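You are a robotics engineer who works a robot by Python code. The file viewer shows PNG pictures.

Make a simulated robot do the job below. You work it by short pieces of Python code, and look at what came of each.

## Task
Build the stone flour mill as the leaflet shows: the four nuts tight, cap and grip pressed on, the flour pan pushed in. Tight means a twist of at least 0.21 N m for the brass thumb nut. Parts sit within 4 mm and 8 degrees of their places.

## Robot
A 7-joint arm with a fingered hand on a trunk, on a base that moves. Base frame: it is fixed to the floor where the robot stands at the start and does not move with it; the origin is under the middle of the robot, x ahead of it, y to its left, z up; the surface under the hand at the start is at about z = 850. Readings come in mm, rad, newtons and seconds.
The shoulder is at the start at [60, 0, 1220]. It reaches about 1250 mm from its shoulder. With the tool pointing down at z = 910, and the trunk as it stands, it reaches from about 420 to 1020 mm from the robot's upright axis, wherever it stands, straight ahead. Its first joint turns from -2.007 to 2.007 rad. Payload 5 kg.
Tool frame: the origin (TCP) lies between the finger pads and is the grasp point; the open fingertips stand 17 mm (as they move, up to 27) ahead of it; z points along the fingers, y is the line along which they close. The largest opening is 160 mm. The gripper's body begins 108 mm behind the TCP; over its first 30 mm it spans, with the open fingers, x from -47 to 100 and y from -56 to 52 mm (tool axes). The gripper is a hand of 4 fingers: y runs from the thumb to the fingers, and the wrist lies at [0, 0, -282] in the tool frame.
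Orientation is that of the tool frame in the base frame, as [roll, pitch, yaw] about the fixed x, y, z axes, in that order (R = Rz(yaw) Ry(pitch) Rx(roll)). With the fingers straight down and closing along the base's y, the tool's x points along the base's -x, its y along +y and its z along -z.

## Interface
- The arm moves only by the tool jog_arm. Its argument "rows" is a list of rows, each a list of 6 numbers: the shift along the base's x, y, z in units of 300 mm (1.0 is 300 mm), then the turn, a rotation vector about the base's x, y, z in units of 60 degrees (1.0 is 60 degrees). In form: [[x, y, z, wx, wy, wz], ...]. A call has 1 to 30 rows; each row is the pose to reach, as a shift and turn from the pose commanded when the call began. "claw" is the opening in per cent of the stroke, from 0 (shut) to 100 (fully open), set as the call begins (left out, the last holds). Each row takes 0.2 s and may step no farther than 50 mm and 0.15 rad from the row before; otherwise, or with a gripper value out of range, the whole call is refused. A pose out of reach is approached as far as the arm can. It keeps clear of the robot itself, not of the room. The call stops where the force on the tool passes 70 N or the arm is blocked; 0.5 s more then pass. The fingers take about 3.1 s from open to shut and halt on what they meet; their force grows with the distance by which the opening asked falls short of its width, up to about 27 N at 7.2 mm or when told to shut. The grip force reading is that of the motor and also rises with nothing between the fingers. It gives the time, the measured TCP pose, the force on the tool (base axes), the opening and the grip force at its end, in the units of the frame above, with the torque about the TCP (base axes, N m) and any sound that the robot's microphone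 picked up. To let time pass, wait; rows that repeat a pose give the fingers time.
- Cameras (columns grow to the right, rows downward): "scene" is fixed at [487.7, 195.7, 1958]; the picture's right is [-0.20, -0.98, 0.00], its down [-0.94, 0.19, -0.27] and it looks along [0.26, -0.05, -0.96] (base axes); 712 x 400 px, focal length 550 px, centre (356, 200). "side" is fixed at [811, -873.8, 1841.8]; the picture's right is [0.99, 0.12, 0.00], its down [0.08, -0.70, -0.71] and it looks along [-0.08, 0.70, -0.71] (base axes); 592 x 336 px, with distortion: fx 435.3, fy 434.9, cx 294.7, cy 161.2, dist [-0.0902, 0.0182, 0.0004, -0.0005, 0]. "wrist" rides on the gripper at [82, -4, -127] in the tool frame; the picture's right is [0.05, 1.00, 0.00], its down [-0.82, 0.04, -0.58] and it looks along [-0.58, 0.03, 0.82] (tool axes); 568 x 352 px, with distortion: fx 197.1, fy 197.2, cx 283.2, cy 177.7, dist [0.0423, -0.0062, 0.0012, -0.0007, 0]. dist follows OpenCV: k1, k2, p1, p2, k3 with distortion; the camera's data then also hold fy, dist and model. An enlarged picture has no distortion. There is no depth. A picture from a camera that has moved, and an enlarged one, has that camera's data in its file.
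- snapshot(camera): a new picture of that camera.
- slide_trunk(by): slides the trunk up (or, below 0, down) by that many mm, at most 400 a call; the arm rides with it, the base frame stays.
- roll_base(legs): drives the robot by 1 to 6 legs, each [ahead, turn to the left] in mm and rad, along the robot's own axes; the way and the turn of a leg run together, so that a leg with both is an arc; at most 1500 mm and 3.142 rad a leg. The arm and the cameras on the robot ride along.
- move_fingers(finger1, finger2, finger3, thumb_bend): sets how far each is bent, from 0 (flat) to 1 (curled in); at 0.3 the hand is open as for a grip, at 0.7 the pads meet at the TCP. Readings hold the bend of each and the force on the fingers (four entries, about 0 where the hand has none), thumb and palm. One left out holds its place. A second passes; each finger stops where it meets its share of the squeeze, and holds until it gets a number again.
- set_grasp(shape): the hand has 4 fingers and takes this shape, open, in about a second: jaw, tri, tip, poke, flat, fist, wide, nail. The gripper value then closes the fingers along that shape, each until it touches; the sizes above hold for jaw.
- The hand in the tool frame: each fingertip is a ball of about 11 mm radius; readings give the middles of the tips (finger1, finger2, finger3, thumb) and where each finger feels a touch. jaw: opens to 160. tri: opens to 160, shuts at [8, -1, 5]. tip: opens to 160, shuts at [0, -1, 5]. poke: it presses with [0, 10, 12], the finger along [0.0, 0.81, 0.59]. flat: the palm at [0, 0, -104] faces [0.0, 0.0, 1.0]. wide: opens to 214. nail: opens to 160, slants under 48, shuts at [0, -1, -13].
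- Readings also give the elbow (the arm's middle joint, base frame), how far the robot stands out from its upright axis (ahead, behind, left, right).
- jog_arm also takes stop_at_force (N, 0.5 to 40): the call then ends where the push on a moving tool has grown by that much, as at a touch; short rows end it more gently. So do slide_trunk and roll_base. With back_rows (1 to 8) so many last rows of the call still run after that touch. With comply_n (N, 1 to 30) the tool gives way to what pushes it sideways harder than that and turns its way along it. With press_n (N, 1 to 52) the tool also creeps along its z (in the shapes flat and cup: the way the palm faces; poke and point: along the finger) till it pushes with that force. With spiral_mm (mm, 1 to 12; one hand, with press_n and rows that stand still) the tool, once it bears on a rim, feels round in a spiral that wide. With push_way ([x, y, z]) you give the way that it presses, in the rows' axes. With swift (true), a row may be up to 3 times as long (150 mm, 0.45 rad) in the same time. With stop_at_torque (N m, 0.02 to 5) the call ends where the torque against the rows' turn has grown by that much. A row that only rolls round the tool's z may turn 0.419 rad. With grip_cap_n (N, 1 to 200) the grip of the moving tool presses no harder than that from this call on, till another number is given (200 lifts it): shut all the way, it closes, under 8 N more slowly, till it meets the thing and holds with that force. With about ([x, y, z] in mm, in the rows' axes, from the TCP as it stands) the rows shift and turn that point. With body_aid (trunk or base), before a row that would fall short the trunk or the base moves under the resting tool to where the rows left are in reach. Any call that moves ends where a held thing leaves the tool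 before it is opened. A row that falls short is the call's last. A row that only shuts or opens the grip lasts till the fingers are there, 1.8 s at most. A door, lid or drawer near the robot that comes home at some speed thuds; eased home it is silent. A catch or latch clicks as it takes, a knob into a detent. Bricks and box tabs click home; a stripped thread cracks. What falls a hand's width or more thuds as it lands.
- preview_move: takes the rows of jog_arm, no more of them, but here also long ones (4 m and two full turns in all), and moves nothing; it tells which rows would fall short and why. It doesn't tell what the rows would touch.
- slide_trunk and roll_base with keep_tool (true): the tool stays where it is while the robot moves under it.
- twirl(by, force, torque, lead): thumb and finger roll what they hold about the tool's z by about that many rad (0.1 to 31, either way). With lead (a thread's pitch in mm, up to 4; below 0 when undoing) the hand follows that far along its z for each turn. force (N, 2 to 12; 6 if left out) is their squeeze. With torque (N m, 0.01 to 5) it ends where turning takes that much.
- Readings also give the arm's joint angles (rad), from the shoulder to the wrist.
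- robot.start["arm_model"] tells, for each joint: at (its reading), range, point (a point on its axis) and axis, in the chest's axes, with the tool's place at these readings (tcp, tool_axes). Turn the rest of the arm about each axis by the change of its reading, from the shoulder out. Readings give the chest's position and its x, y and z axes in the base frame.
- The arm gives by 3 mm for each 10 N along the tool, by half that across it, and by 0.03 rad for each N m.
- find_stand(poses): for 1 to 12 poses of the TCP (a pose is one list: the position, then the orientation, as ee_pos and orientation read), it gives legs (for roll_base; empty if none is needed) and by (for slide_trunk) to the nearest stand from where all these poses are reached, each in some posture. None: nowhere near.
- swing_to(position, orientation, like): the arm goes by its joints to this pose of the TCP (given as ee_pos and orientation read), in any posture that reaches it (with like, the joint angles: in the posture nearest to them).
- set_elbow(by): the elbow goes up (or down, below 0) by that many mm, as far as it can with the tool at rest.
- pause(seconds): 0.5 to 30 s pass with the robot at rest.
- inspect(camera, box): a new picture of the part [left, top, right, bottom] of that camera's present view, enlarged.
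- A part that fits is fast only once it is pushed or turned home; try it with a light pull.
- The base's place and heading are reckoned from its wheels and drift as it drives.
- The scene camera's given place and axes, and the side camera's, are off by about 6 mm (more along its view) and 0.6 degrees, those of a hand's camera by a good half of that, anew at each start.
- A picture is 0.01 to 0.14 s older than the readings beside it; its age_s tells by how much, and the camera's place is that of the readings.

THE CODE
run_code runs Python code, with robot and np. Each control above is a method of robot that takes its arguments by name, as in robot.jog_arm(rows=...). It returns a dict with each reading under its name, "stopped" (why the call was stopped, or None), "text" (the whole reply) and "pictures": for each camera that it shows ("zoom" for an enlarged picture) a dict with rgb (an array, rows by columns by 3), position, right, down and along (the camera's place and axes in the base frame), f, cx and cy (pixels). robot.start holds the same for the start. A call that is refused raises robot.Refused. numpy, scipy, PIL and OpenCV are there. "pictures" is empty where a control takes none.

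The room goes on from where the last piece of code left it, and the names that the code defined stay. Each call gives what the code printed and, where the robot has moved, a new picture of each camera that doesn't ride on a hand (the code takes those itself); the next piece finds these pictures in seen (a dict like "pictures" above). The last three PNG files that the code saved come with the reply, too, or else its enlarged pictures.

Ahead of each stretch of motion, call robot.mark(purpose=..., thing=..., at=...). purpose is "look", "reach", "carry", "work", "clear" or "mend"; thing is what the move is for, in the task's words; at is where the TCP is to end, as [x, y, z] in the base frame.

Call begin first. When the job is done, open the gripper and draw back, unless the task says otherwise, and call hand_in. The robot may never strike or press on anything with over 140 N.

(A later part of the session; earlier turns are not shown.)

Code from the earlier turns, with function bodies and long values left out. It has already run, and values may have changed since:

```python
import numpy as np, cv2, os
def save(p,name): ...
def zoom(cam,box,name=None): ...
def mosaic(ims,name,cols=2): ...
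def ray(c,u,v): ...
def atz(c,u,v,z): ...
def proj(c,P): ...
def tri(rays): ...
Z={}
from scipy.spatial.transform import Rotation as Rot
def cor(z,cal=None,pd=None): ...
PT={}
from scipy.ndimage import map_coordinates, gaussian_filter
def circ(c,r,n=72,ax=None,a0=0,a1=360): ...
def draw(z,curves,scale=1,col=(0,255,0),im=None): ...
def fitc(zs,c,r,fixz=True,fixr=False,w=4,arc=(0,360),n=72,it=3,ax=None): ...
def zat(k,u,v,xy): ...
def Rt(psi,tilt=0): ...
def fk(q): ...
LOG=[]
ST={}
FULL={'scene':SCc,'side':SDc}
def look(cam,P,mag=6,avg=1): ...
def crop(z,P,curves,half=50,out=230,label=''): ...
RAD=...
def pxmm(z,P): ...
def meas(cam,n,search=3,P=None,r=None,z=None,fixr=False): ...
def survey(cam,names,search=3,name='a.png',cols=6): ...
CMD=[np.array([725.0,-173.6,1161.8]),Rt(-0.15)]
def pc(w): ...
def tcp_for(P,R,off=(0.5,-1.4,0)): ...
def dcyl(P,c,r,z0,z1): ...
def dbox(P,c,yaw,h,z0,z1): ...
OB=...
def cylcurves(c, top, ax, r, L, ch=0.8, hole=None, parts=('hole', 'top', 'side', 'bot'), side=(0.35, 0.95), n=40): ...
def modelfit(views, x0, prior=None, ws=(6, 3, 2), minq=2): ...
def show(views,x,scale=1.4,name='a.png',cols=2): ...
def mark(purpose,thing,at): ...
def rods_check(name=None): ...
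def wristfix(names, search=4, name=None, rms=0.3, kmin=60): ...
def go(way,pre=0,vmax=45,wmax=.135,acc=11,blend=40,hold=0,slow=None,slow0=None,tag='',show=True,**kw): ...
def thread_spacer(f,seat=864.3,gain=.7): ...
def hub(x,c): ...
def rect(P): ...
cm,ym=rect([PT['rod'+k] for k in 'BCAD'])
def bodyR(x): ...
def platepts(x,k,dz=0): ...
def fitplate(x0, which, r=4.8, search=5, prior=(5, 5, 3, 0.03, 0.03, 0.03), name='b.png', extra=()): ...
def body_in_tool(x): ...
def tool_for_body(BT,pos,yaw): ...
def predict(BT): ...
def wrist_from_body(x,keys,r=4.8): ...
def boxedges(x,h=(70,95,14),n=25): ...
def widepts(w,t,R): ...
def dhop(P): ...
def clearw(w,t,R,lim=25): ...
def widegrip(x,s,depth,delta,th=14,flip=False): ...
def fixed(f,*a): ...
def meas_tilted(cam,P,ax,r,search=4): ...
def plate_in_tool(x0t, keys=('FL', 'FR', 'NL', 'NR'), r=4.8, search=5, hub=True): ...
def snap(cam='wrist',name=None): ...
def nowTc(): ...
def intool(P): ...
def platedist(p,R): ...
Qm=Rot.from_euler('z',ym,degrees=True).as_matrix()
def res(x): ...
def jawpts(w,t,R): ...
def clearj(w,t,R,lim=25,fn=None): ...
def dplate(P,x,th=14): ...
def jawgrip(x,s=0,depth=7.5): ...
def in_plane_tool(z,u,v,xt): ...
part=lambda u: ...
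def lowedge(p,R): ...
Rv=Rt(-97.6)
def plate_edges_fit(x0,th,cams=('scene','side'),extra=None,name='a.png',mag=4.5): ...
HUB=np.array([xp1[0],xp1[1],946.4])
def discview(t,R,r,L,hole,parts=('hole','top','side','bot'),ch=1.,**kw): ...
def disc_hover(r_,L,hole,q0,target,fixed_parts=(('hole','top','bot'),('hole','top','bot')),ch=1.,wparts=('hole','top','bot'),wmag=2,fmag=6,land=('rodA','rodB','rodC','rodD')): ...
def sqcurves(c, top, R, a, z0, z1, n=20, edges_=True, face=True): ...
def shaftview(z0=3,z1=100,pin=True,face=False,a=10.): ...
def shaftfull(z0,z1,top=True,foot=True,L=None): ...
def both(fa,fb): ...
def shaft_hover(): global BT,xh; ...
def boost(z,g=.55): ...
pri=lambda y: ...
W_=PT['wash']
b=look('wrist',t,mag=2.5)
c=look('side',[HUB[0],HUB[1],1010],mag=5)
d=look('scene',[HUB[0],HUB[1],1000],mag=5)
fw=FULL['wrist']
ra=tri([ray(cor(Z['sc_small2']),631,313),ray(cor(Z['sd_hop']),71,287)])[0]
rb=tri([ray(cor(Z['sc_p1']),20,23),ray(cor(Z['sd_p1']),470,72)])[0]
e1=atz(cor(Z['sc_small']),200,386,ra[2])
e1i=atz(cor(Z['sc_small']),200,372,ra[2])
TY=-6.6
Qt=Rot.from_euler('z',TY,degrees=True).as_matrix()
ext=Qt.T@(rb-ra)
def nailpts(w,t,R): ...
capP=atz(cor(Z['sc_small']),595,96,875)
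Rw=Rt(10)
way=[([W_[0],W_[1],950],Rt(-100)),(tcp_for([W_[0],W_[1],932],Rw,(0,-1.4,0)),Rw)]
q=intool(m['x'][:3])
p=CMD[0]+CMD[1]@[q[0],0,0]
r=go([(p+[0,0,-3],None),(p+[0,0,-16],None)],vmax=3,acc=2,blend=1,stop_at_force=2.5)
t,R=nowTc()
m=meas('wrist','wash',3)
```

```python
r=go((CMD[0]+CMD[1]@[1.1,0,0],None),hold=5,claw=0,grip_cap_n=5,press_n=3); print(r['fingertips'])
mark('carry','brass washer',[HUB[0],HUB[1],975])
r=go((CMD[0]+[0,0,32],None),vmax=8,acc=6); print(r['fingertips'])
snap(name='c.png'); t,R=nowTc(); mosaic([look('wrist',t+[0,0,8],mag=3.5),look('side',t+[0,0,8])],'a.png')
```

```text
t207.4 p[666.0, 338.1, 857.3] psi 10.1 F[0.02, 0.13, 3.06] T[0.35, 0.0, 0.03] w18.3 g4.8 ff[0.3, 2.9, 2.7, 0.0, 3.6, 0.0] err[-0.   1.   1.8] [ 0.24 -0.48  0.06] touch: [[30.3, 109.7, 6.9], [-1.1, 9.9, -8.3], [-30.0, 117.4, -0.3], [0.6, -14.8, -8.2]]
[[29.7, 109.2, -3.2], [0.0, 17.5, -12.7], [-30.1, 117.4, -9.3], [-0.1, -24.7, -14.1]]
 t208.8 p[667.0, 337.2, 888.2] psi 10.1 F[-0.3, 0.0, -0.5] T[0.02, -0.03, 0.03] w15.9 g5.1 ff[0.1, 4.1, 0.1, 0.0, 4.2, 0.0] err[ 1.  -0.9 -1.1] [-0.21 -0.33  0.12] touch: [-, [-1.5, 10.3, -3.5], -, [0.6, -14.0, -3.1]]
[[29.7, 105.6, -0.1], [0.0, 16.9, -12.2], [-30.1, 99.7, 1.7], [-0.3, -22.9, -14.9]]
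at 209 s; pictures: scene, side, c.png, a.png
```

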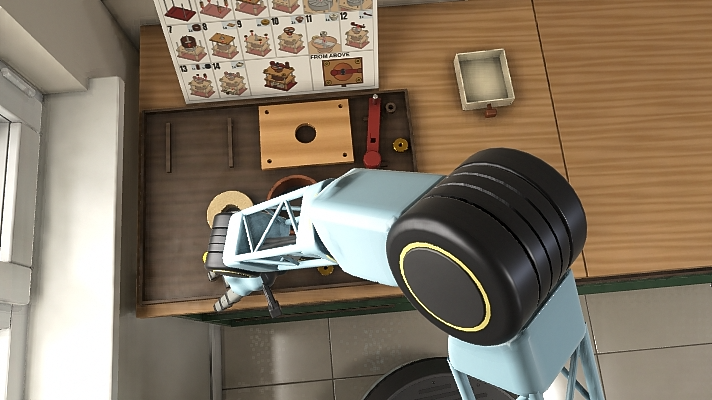

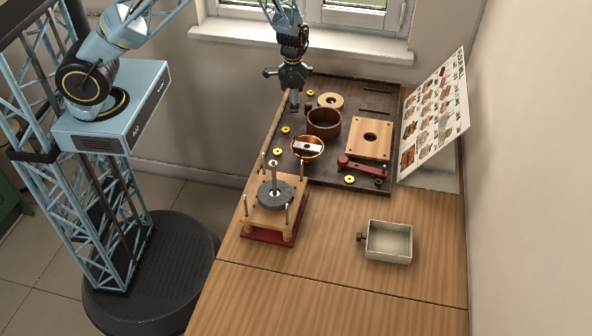

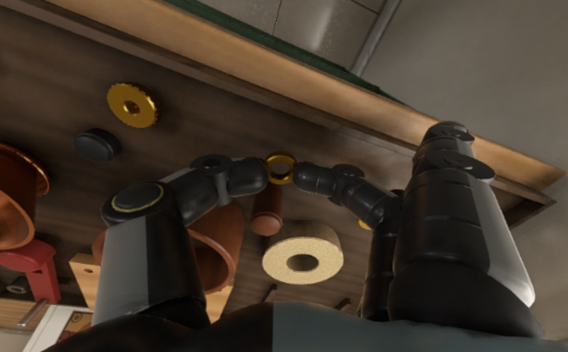

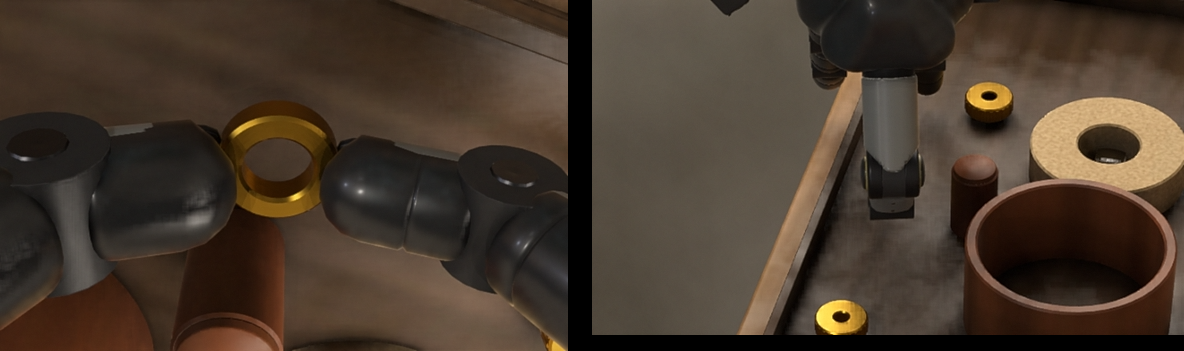

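```python
def fit_shaft(x0=None,z1=100,cams=('scene','side'),name='b.png',z0=3,top_face=True):
    x0=np.array([HUB[0],HUB[1],HUB[2]+112.5,0,0,np.radians(ym)]) if x0 is None else np.array(x0[:6])
    views=[]
    for cam in cams:
        z=boost(look(cam,x0[:3]-[0,0,min(z1,100)*.35],avg=4),.7)
        views.append((z,lambda x,c:sqcurves(c,x[:3],bodyR(x),10,z0,z1,40,face=False)+cylcurves(c,x[:3]+bodyR(x)[:,2]*10.5,-bodyR(x)[:,2],4,10,ch=1.,parts=('top',),n=40)+cylcurves(c,x[:3]+bodyR(x)[:,2]*10.5,-bodyR(x)[:,2],4,10,ch=1.,parts=('side',),side=(.15,.5),n=16)))
    pri=lambda y:np.r_[(y[:3]-bodyR(y)[:,2]*112.5-HUB)/[.3,.3,1.],(y[5]-x0[5])/.05]
    x,e,k=modelfit(views,x0,pri,ws=(10,6,3,2)); print('shaft square top',x[:3],'lean',np.degrees(x[3:5]),'yaw %.1f'%np.degrees(x[5]),'tip-hub',x[:3]+bodyR(x)[:,2]*10.5-HUB,'e %.2f'%e,k)
    if name: mosaic([crop(z,x[:3]-[0,0,8],f(x,cor(z))+sqcurves(cor(z),x[:3],bodyR(x),10,0,1,16,edges_=False),half=24*pxmm(z,x[:3]),out=480) for z,f in views],name)
    return x
xs=fit_shaft()
def washview(t,R):
    def f(x,c):
        top=t+R@x[:3]; a=R@np.array([x[3],x[4],1.]); a/=np.linalg.norm(a)
        v=c['position']-top; e1=v-a*(v@a); e1/=np.linalg.norm(e1); e2=np.cross(a,e1)
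        arc=lambda s,rr,a0,a1,m:top+a*s+rr*(np.cos(np.radians(np.linspace(a0,a1,m)))[:,None]*e1+np.sin(np.radians(np.linspace(a0,a1,m)))[:,None]*e2)
        return [arc(0,8.35,-70,70,24),arc(0,12.15,135,225,20),arc(x[5]-.8,12.95,-55,55,24),arc(x[5]-.8,7.55,125,235,16)]
    return f
zw=boost(look('wrist',t+[0,0,5],mag=6,avg=4),.7); views=[(zw,washview(t,R))]
xw,e,k=modelfit(views,[-.5,-1.8,-7.5,0,0,8],lambda y:np.r_[(y[2]+7.5)/1.5,y[3:5]/.1,(y[5]-8)/.4],ws=(14,8,4,2)); print(xw[:3],np.degrees(xw[3:5]),xw[5],e,k)
show(views,xw,1.4,'a.png',1)
```

```text
shaft square top [ 670.71 -122.01 1053.4 ] lean [-0.13 -0.11] yaw -3.2 tip-hub [ -0.07   0.25 117.5 ] e 0.25 131
[ 0.8  -1.28 -7.78] [ 0.51 -1.15] 7.9122299182584594 0.11871810458551596 82
at 209 s; pictures: b.png, a.png
```

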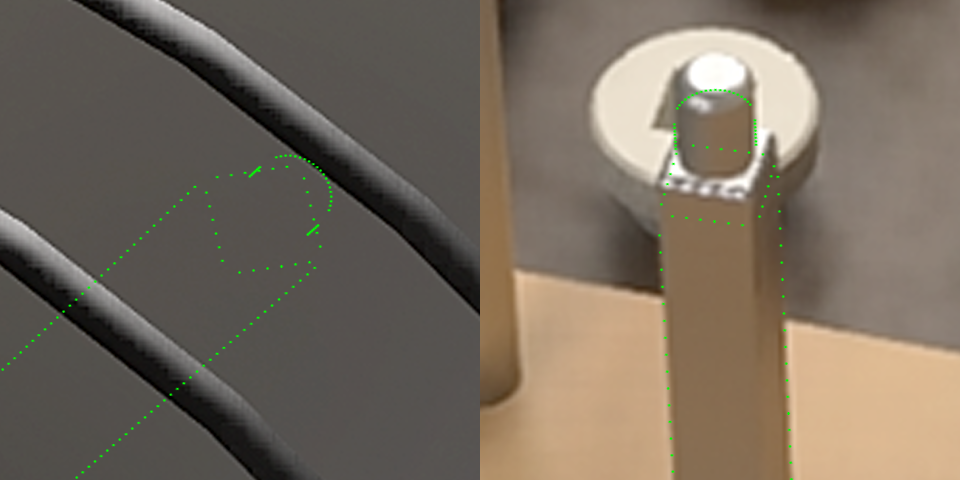

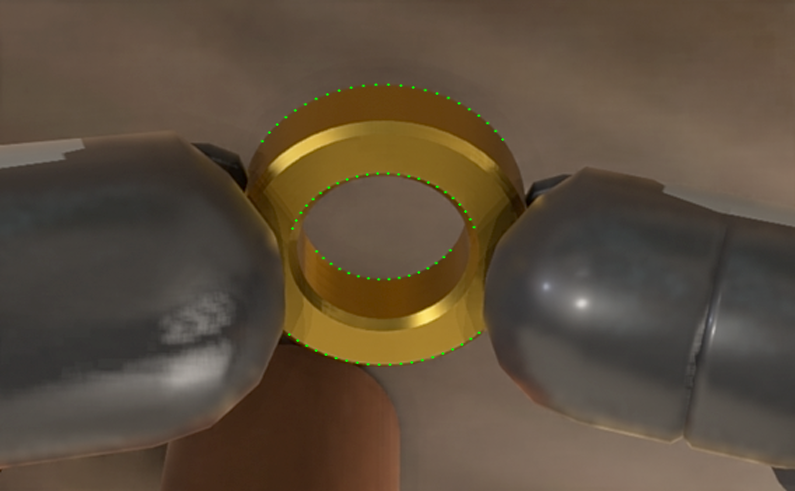

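```python
def shaftmodel(z0=3,z1=100,side=True):
    def f(x,c):
        Rb=bodyR(x); out=sqcurves(c,x[:3],Rb,10,z0,z1,40,face=False)+cylcurves(c,x[:3]+Rb[:,2]*10.5,-Rb[:,2],4,10,ch=1.,parts=('top',),n=40)
        if side: out+=cylcurves(c,x[:3]+Rb[:,2]*10.5,-Rb[:,2],4,10,ch=1.,parts=('side',),side=(.15,.45),n=16)
        return out
    return f
def fit_shaft(zs,x0=None,z1=100,name='b.png',z0=3):
    x0=np.array([HUB[0],HUB[1],HUB[2]+113,0,0,np.radians(ym)]) if x0 is None else np.array(x0[:6])
    views=[(boost(z,.7),shaftmodel(z0,z1)) for z in zs]
    pri=lambda y:np.r_[(y[:3]-bodyR(y)[:,2]*113-HUB)/[.3,.3,.3],(y[5]-x0[5])/.05]
    x,e,k=modelfit(views,x0,pri,ws=(7,5,3,2)); print('shaft square top',x[:3],'lean',np.degrees(x[3:5]),'yaw %.1f'%np.degrees(x[5]),'tip-hub',x[:3]+bodyR(x)[:,2]*10.5-HUB,'e %.2f'%e,k)
    if name: mosaic([crop(z,x[:3]-[0,0,8],f(x,cor(z))+sqcurves(cor(z),x[:3],bodyR(x),10,0,1,16,edges_=False),half=24*pxmm(z,x[:3]),out=480) for z,f in views],name,3)
    return x
print(c['cam'],d['cam'] if isinstance(d,dict) else d)
tip,e=tri([ray(cor(d),413,147),ray(cor(c),293,89)]); print(tip-HUB,e)
xs=fit_shaft([d,c],[*(tip-[0,0,10.5]),0,0,np.radians(ym)])
```

```text
side scene
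[  0.37  -0.49 122.41] [np.float64(0.050995485462211984), np.float64(0.05099548546241567)]
shaft square top [ 670.82 -122.63 1059.1 ] lean [0.22 0.01] yaw -0.9 tip-hub [  0.06  -0.43 123.2 ] e 0.41 212
at 209 s; pictures: b.png
```

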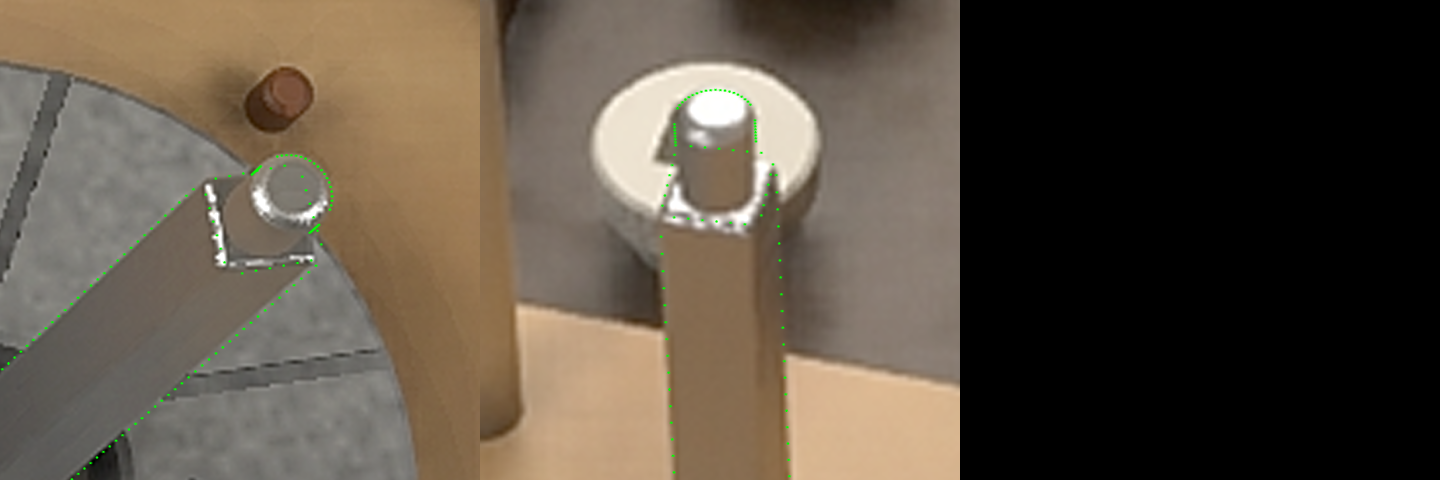

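```python
TIP=xs[:3]+bodyR(xs)[:,2]*10.5
wfoot=xw[:3]+[0,0,8]
hov=TIP+[0,0,5]-Rv@wfoot
r=go([(CMD[0]+[0,-5,90],None),([668,150,1095],Rt(-60)),([hov[0],hov[1],1102],Rv),(hov,None)],vmax=40,acc=9,blend=[45,80,25],slow=(10,8))
def washer_hover():
    global xw
    snap(name='c.png'); g=wristfix(['rodA','rodB','rodC','rodD'],rms=.37,kmin=58); t,R=nowTc()
    zw=boost(look('wrist',t+[0,0,-3],mag=5,avg=4),.7); views=[(zw,washview(t,R))]
    xw,e,k=modelfit(views,xw,lambda y:np.r_[(y[2]+7.8)/1.,y[3:5]/.1,(y[5]-8)/.2],ws=(10,6,3,2)); a=R@np.array([xw[3],xw[4],1]); f=t+R@xw[:3]+a*8-TIP
    print(xw[:3],np.degrees(xw[3:5]),'e %.2f'%e,k,'foot-tip',f)
    zs1=look('side',TIP,avg=2); cv_=lambda c:[circ(t+R@xw[:3],8.35,24),circ(t+R@xw[:3],12.15,30)]+shaftmodel(3,60)(xs,c)
    mosaic([draw(zw,views[0][1](xw,cor(zw))+shaftmodel(3,60)(xs,cor(zw)),1.3),crop(zs1,TIP,cv_(cor(zs1)),half=50,out=456)],'a.png')
    return f
if not r['stopped']: f=washer_hover()
```

```text
t213.7 p[671.9, -124.6, 1072.2] psi -97.4 F[-0.8, 0.5, -0.2] T[0.02, -0.04, -0.02] w15.9 g4.9 ff[0.0, 3.9, 0.0, 0.1, 4.0, 0.0] err[-0.1 -1.  -2.6] [-0.49  0.21  0.22] touch: [-, [-1.0, 10.2, -3.1], -, [0.2, -14.5, -2.2]]
wrist rodA [0.4  0.91] r 2.97 e 0.13 k 70
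wrist rodB [-3.27  2.01] r 2.93 e 0.53 k 31
wrist rodC [-4.41  4.36] r 2.72 e 0.52 k 54
wrist rodD [-2.82 -4.29] r 5.05 e 0.49 k 26
fix from ['rodA'] [-0.37 -0.9   0.07] [-0.  0.  0.] cost 0.2 true-cmd [-0.94 -1.61 -2.48]
[ 1.09 -1.15 -8.7 ] [ 1.45 -1.68] e 0.22 80 foot-tip [-0.98 -1.1   3.43]
at 214 s; pictures: scene, side, c.png, a.png
```

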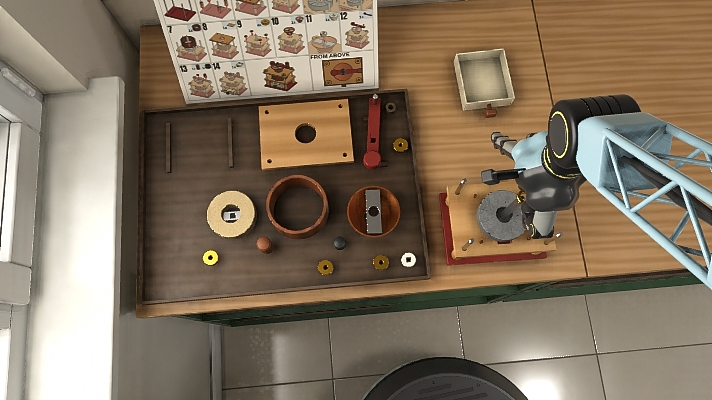

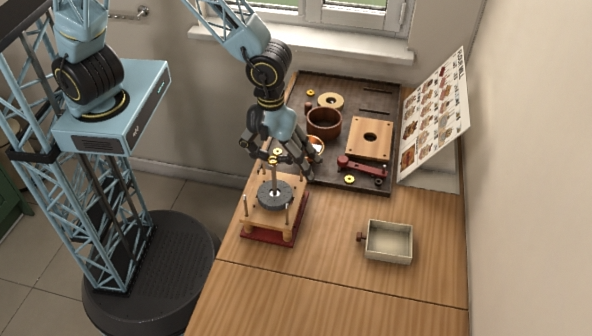

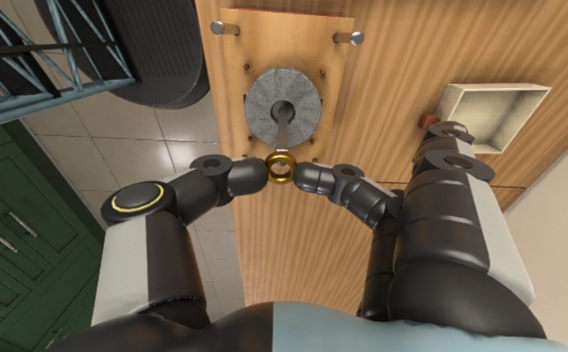

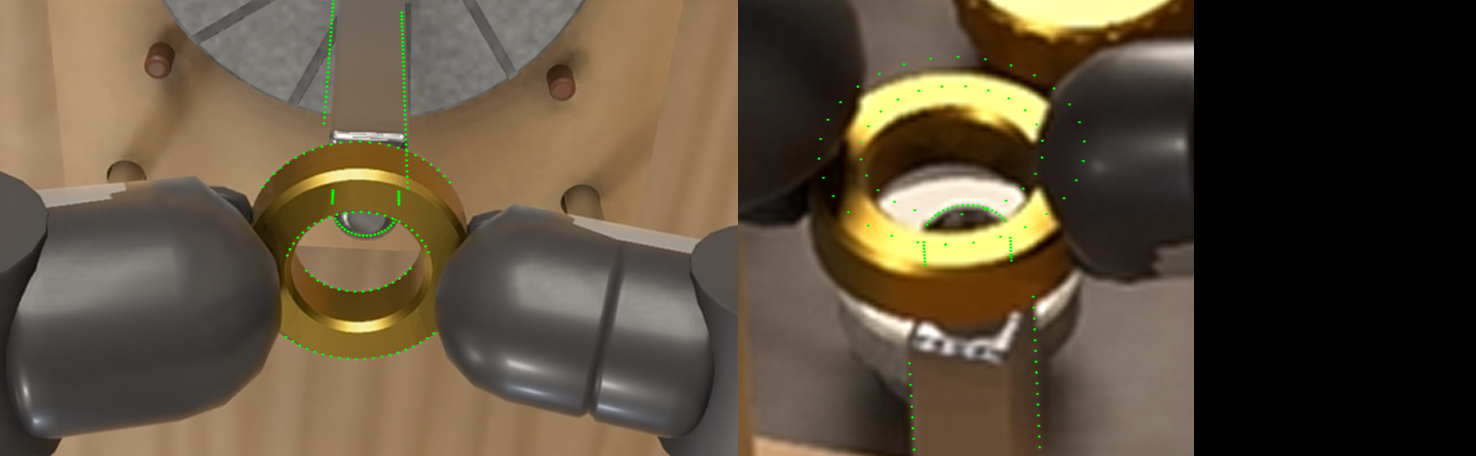

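```python
p=CMD[0]+[1.0,1.3,0]
r=go([(p+[0,0,-2],None),(p+[0,0,-26],None)],vmax=4,acc=3,blend=1,stop_at_force=2.5)
if not r['stopped']:
    r=go((p+[0,0,-2.4-99],None),vmax=16,acc=6)
snap(); t,R=nowTc(); mosaic([look('wrist',t,mag=3),look('side',t)],'a.png')
```

```text
t215.8 p[672.0, -123.2, 1047.1] psi -97.4 F[-0.5, -0.4, -0.6] T[0.02, 0.01, 0.01] w15.5 g4.4 ff[0.0, 4.3, 0.0, 0.0, 4.2, 0.0] err[-1.  -0.9 -1.7] [-0.51  0.1   0.22] touch: [-, [-0.9, 9.2, -2.8], -, [0.3, -13.2, -2.5]]
 t217.5 p[671.9, -123.6, 972.1] psi -97.4 F[-0.7, 0.7, -0.6] T[0.04, -0.02, -0.01] w15.3 g5.0 ff[0.0, 4.3, 0.0, 0.0, 4.3, 0.0] err[-1.1 -1.3 -1.3] [-0.49  0.21  0.22] touch: [-, [-1.0, 10.2, -2.3], -, [0.3, -14.2, -2.8]]
at 218 s; pictures: scene, side, a.png
```

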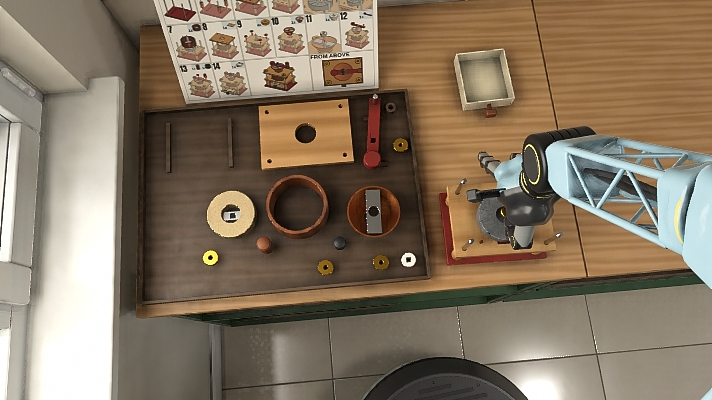

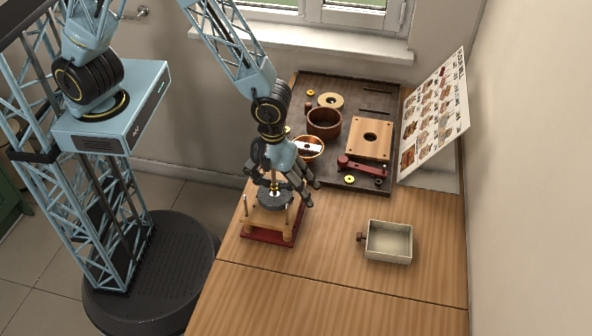

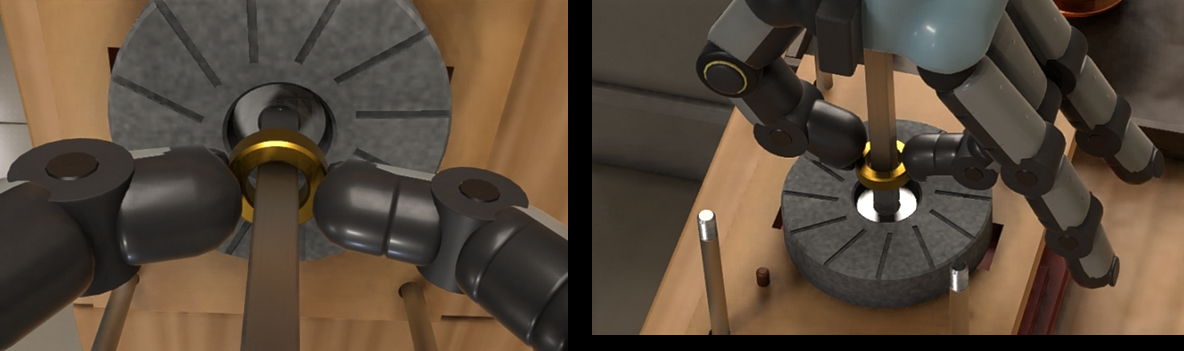

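```python
mark('clear','brass washer',CMD[0]+[0,0,125])
r=go((CMD[0]+[0,0,125],None),pre=3,claw=pc(64),acc=11,slow0=(10,8))
snap(name='c.png'); g=wristfix(['rodA','rodB'],rms=.37,kmin=58); t,R=nowTc()
zw=boost(look('wrist',TIP-[0,0,8],avg=4),.7); zh=boost(look('wrist',HUB,avg=2),.7); zs1=look('side',HUB+[0,0,10],avg=2)
mosaic([cv2.resize(draw(zw,sqcurves(cor(zw),xs[:3],Qm,10,0,1,16,edges_=False)),None,fx=1.5,fy=1.5),zh,zs1],'a.png')
```

```text
t221.5 p[673.7, -122.9, 1097.5] psi -97.5 F[-0.1, -0.2, 0.6] T[-0.02, -0.02, 0.03] w63.3 g0.1 ff[0.0, 0.0, 0.0, 0.1, 0.0, 0.0] err[ 0.7 -0.6 -0.9] [-0.52 -0.02  0.11] 
wrist rodA [0.12 0.72] r 3.26 e 0.62 k 56
wrist rodB [-2.99  2.  ] r 2.97 e 0.47 k 34
fix from [] [0. 0. 0.] [0. 0. 0.] cost 0.0 true-cmd [-0.51 -1.65 -1.39]
at 222 s; pictures: scene, side, c.png, a.png
```

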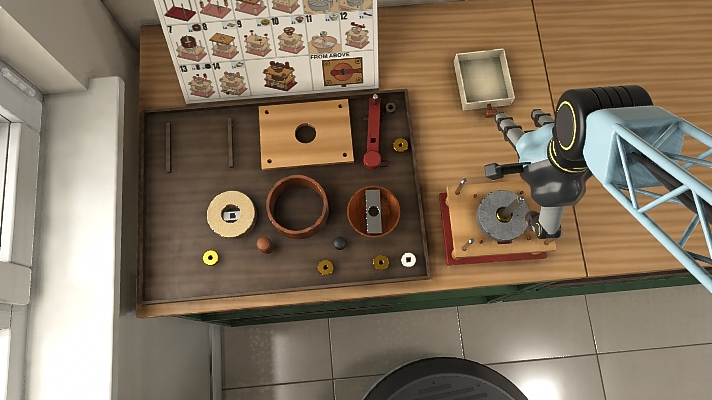

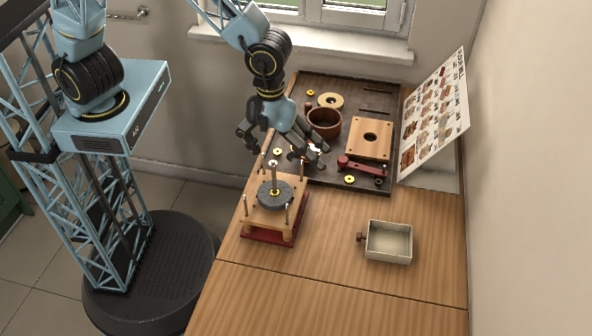

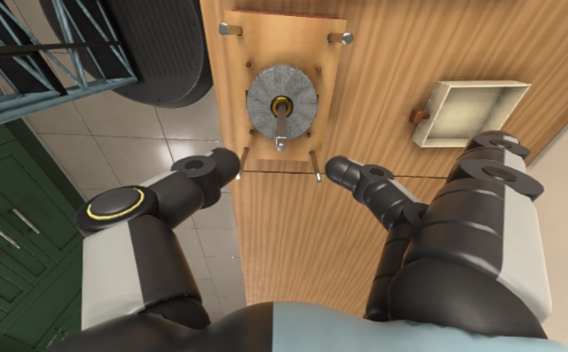

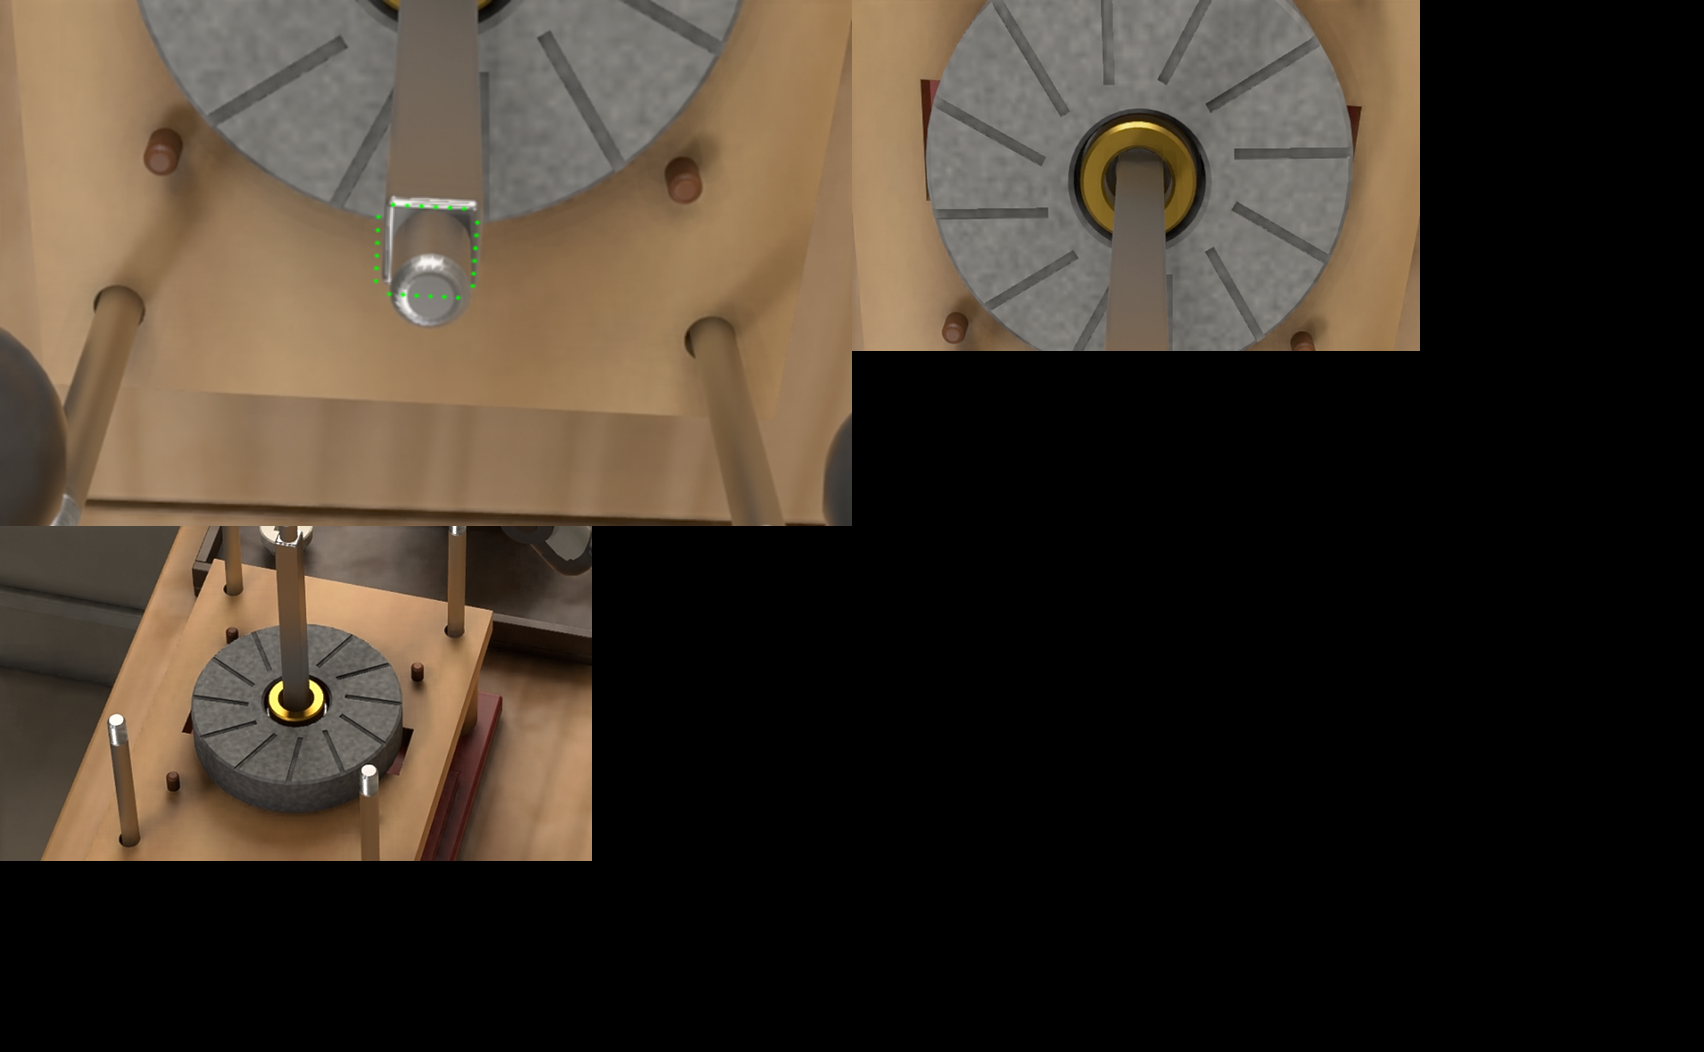

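```python
def coarse(z,P,r,search=4,flat=0):
    c=cor(z); q=proj(c,circ(P,r,48)); t=np.roll(q,-1,0)-np.roll(q,1,0); nr=np.stack([t[:,1],-t[:,0]],1); nr/=np.linalg.norm(nr,axis=1)[:,None]
    im=z.get('_g')
    if im is None: im=z['_g']=gaussian_filter(z['rgb'].astype(float),(.9,.9,0))
    k=pxmm(z,P); st=max(.5,search*k/24); g=np.arange(-search*k,search*k+.01,st); du,dv=np.meshgrid(g,g); sh=np.stack([du.ravel(),dv.ravel()],1)
    def samp(P): return np.stack([map_coordinates(im[...,j],[P[...,1],P[...,0]],order=1,mode='nearest') for j in range(3)],-1)
    Q=q[None]+sh[:,None]; e=np.sqrt(np.linalg.norm(samp(Q+1.2*nr)-samp(Q-1.2*nr),axis=-1)).mean(1)
    if abs(r-3)<.2:   # rod tips: the flat end face is an even disc
        qi=np.vstack([proj(c,circ(P,r*.72,20)),proj(c,circ(P,r*.35,8))]); I=samp(qi[None]+sh[:,None]); e=e-1.0*np.sqrt(np.linalg.norm(I.std(1),axis=-1))
    u,v=proj(c,P)+sh[e.argmax()]; return atz(c,u,v,P[2])
g=wristfix(['rodA','rodB','rodC','rodD'],rms=.37,kmin=58,name='b.png')
def sqhole(c,R,a,n=14):
    K=np.array([[1,1],[1,-1],[-1,-1],[-1,1]])*a/2.
    return [np.array(c)+np.c_[np.linspace(K[i],K[(i+1)%4],n)[2:-2],np.zeros(n-4)]@R.T for i in range(4)]
zr=look('scene',PT['run'],avg=4)
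x,e,k=fitc(zr,PT['run'],19); print('eye',x,e); x2,e,k=fitc(zr,PT['run']+[0,0,1],47.2); print('outer',x2,e); RUN=np.array([x[0],x[1],PT['run'][2]+1])
u,v=proj(cor(Z['sc_stones']),RUN); print(zat('sc_stones',552,203,RUN[:2]),zat('sc_stones',552,205,RUN[:2]))
zq=zat('sc_stones',552,203.5,RUN[:2])
f=lambda x,c:sqhole([RUN[0]+x[3],RUN[1]+x[4],x[0]],Rot.from_euler('z',x[1]).as_matrix(),x[2])
y,e,k=modelfit([(zr,f)],[zq,np.radians(-7),11.5,0,0],lambda y:y[3:5]/.15,ws=(3,2,2)); print('rynd top z %.1f yaw %.1f side %.2f'%(y[0],np.degrees(y[1]),y[2]),y[3:],e,k)
save(crop(zr,[RUN[0],RUN[1],y[0]],f(y,None),half=60,out=700),'a.png')
```

```text
wrist rodA [0.46 0.58] r 2.96 e 0.14 k 71
wrist rodB [0.49 0.71] r 2.96 e 0.15 k 69
wrist rodC [0.47 0.75] r 2.94 e 0.23 k 63
wrist rodD [0.59 0.73] r 2.98 e 0.22 k 51
fix from ['rodA', 'rodB', 'rodC'] [-0.5  -0.62  0.06] [-0.01  0.   -0.02] cost 0.4 true-cmd [-1.01 -2.28 -1.34]
eye [796.74 390.59 883.49  18.95] 0.23101300691959115
outer [796.76 391.21 884.49  47.29] 0.40456204235890914
866.7222967075902 865.1244534569662
rynd top z 866.1 yaw -5.8 side 11.64 [-0.03  0.29] 0.24872438803805397 42
at 222 s; pictures: b.png, a.png
```

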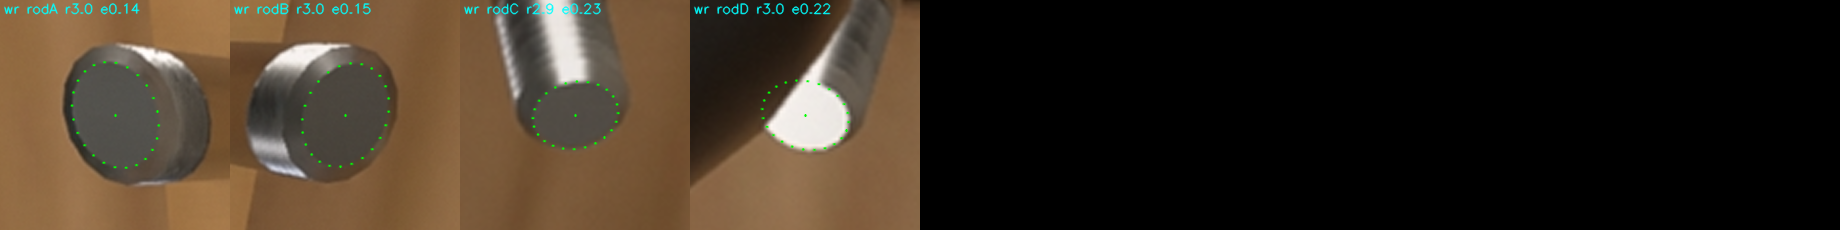

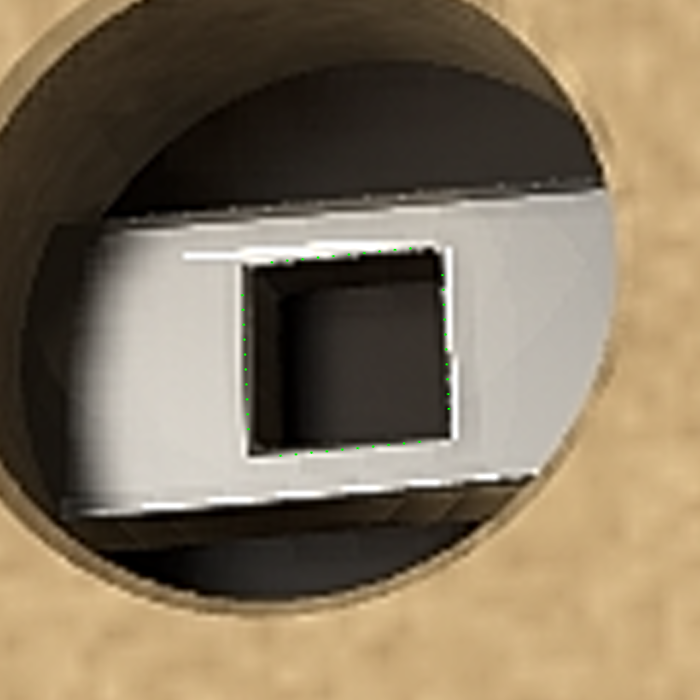

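```python
snap('scene','a.png'); snap('side','b.png'); snap('wrist','c.png')
```

```text
at 222 s; pictures: a.png, b.png, c.png
```

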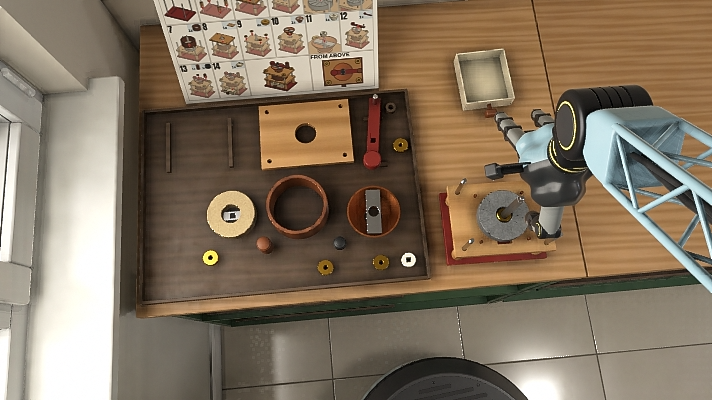

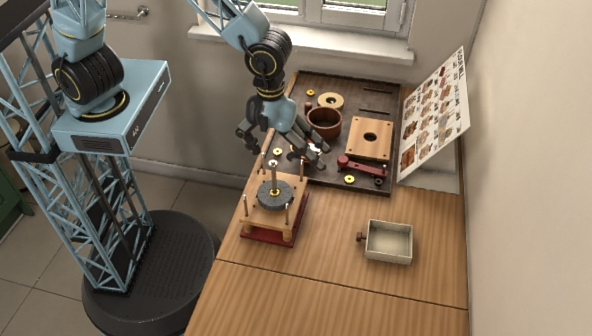

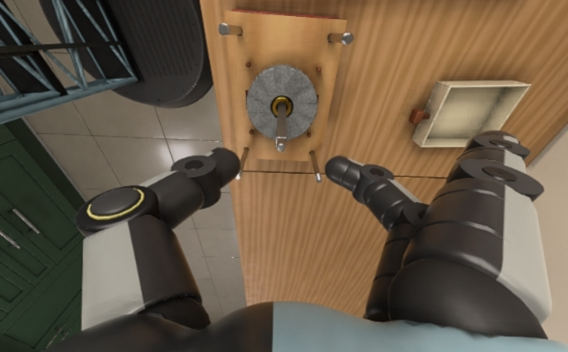

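```python
z1=zoom('scene',[165,15,285,105]); z2=zoom('scene',[270,10,390,100])
mosaic([z1['rgb'],z2['rgb']],'a.png',cols=2)
z=zoom('scene',[195,160,345,285],'b.png')
z=zoom('scene',[325,85,435,285],'c.png')
print(RAD)
```

```text
{'nut1': 4.6, 'nut2': 4.6, 'nut3': 4.6, 'nut4': 4.6, 'wash': 8.3, 'bear': 13.8, 'sp1': 4.7, 'sp2': 4.7, 'sp3': 4.7, 'sp4': 4.7, 'bed': 15, 'run': 19, 'hop': 10.4, 'bush': 5.5, 'rodA': 3, 'rodB': 3, 'rodC': 3, 'rodD': 3, 'p1FL': 4.75, 'p1FR': 4.75, 'p1NL': 4.75, 'p1NR': 4.75, 'p2FL': 4.75, 'p2FR': 4.75, 'p2NL': 4.75, 'p2NR': 4.75, 'p2C': 22.6}
at 222 s; pictures: a.png, b.png, c.png
```

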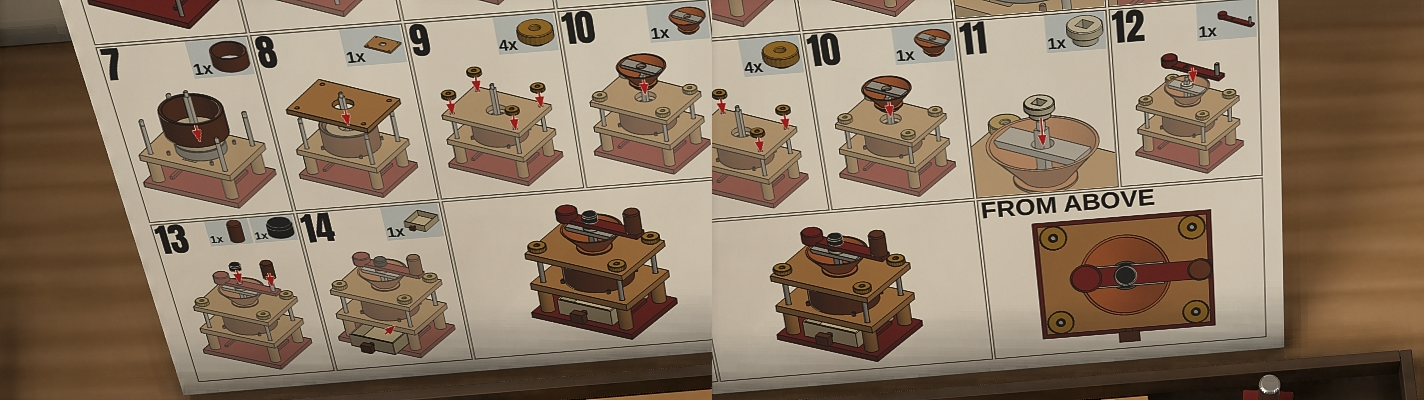

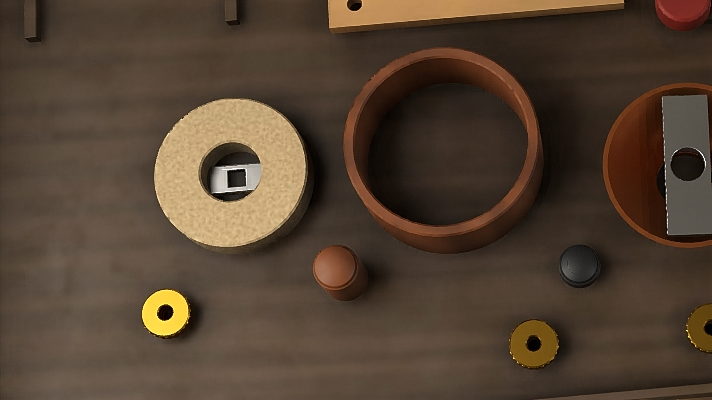

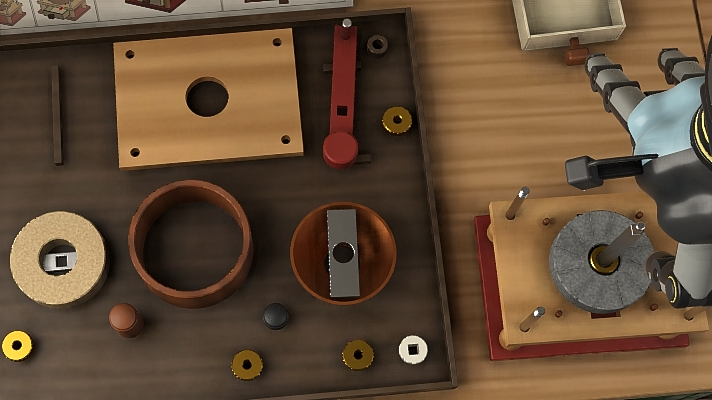

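```python
z=zoom('scene',[290,0,385,40],'a.png')
z=zoom('side',[400,45,480,195],'b.png')
```

```text
at 222 s; pictures: a.png, b.png
```

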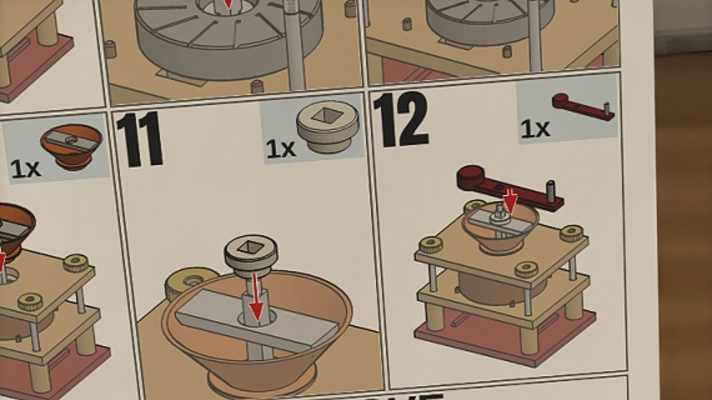

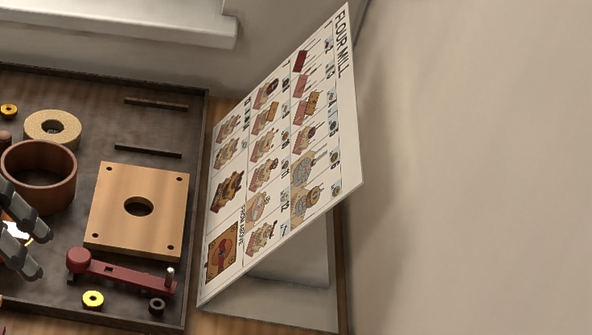

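```python
z=zoom('side',[440,125,475,160])
import cv2
im=z['rgb']; print(im.shape)
im2=cv2.resize(np.rot90(im,1),None,fx=1.6,fy=1.6,interpolation=cv2.INTER_CUBIC)
from PIL import Image
Image.fromarray(im2).save('a.png')
```

```text
(335, 592, 3)
at 222 s; pictures: a.png
```

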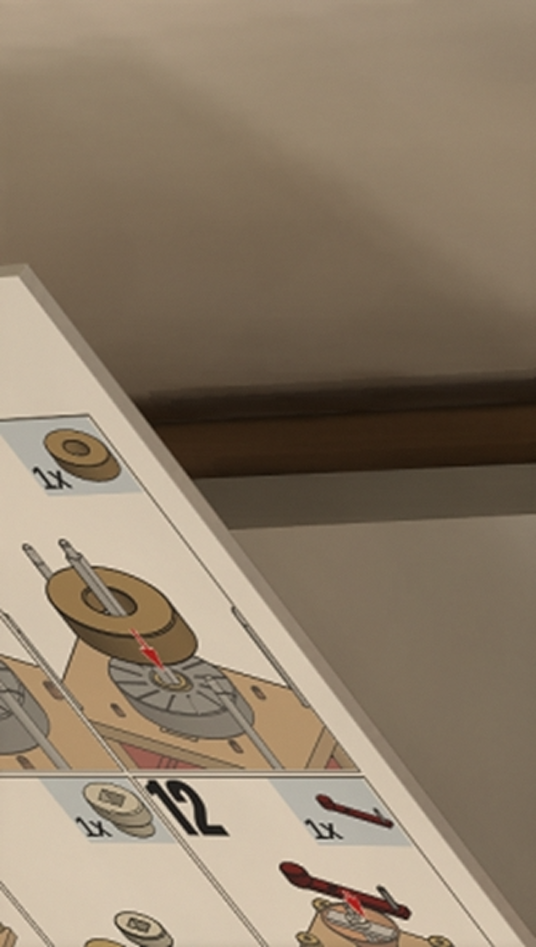

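```python
survey('scene',['run','nut1','nut2','nut3','nut4','bear','p2FL','p2FR','p2NL','p2NR','p2C'],search=3,name='a.png')
# supports of the lower plate
s=snap('scene')
for uv in [(230,118),(230,167),(167,122),(168,171)]:
    print(uv,np.round(atz(cor(s),uv[0],uv[1],869),1))
Rg=Rt(-97.6)
for w in (115,122,130):
    print(w,clearj(w,np.array([796.7,390.6,880.5]),Rg,lim=40,fn=jawpts))
print(ST.keys())
print([ (i,l.get('opening')) for i,l in enumerate(LOG[-3:])])
```

```text
scene run [ 0.01 -0.02] r 18.95 e 0.22 k 72
scene nut1 [0.13 0.02] r 5.11 e 0.22 k 72
scene nut2 [-0.35 -0.11] r 4.64 e 0.29 k 72
scene nut3 [-0.3  -0.12] r 4.54 e 0.46 k 72
scene nut4 [-0.11  0.01] r 4.57 e 0.25 k 67
scene bear [-0.04  0.04] r 14.01 e 0.24 k 65
scene p2FL [0.03 0.03] r 4.85 e 0.13 k 72
scene p2FR [0.05 0.05] r 4.84 e 0.02 k 72
scene p2NL [ 0.   -0.02] r 4.84 e 0.24 k 72
scene p2NR [0.08 0.03] r 4.86 e 0.23 k 72
scene p2C [ 0.01 -0.05] r 22.64 e 0.24 k 71
(230, 118) [1009.2  364.8  869. ]
(230, 167) [900.1 380.7 869. ]
(167, 122) [1027.3  497.3  869. ]
(168, 171) [917.5 507.8 869. ]
115 {'run': (8.1, 1), 'p2': (28.2, 3), 'nut1': (18.3, 0)}
122 {'run': (11.7, 1), 'p2': (26.6, 3), 'nut1': (17.3, 0)}
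130 {'run': (15.7, 1), 'p2': (25.0, 3), 'nut1': (16.6, 0)}
dict_keys(['stopped', 'text', 'clock', 'ee_pos', 'orientation', 'wrist_force', 'ft_torque', 'grip_width', 'grip_force', 'shape', 'bend', 'finger forces', 'fingertips', 'joint angles', 'elbow', 'trunk travel left (down, up)', 'robot x, y, heading', 'stands out', 'chest position', 'chest axes', "joints allow a turn about the tool's z of", 'mean force', 'touch', 'stopped in row 5', 'stopped in row 19', 'stopped in row 14', 'stopped in row 7', 'stopped in row 3', 'stopped in row 8', 'stopped in row 10'])
[(0, None), (1, None), (2, None)]
at 222 s; pictures: a.png
```

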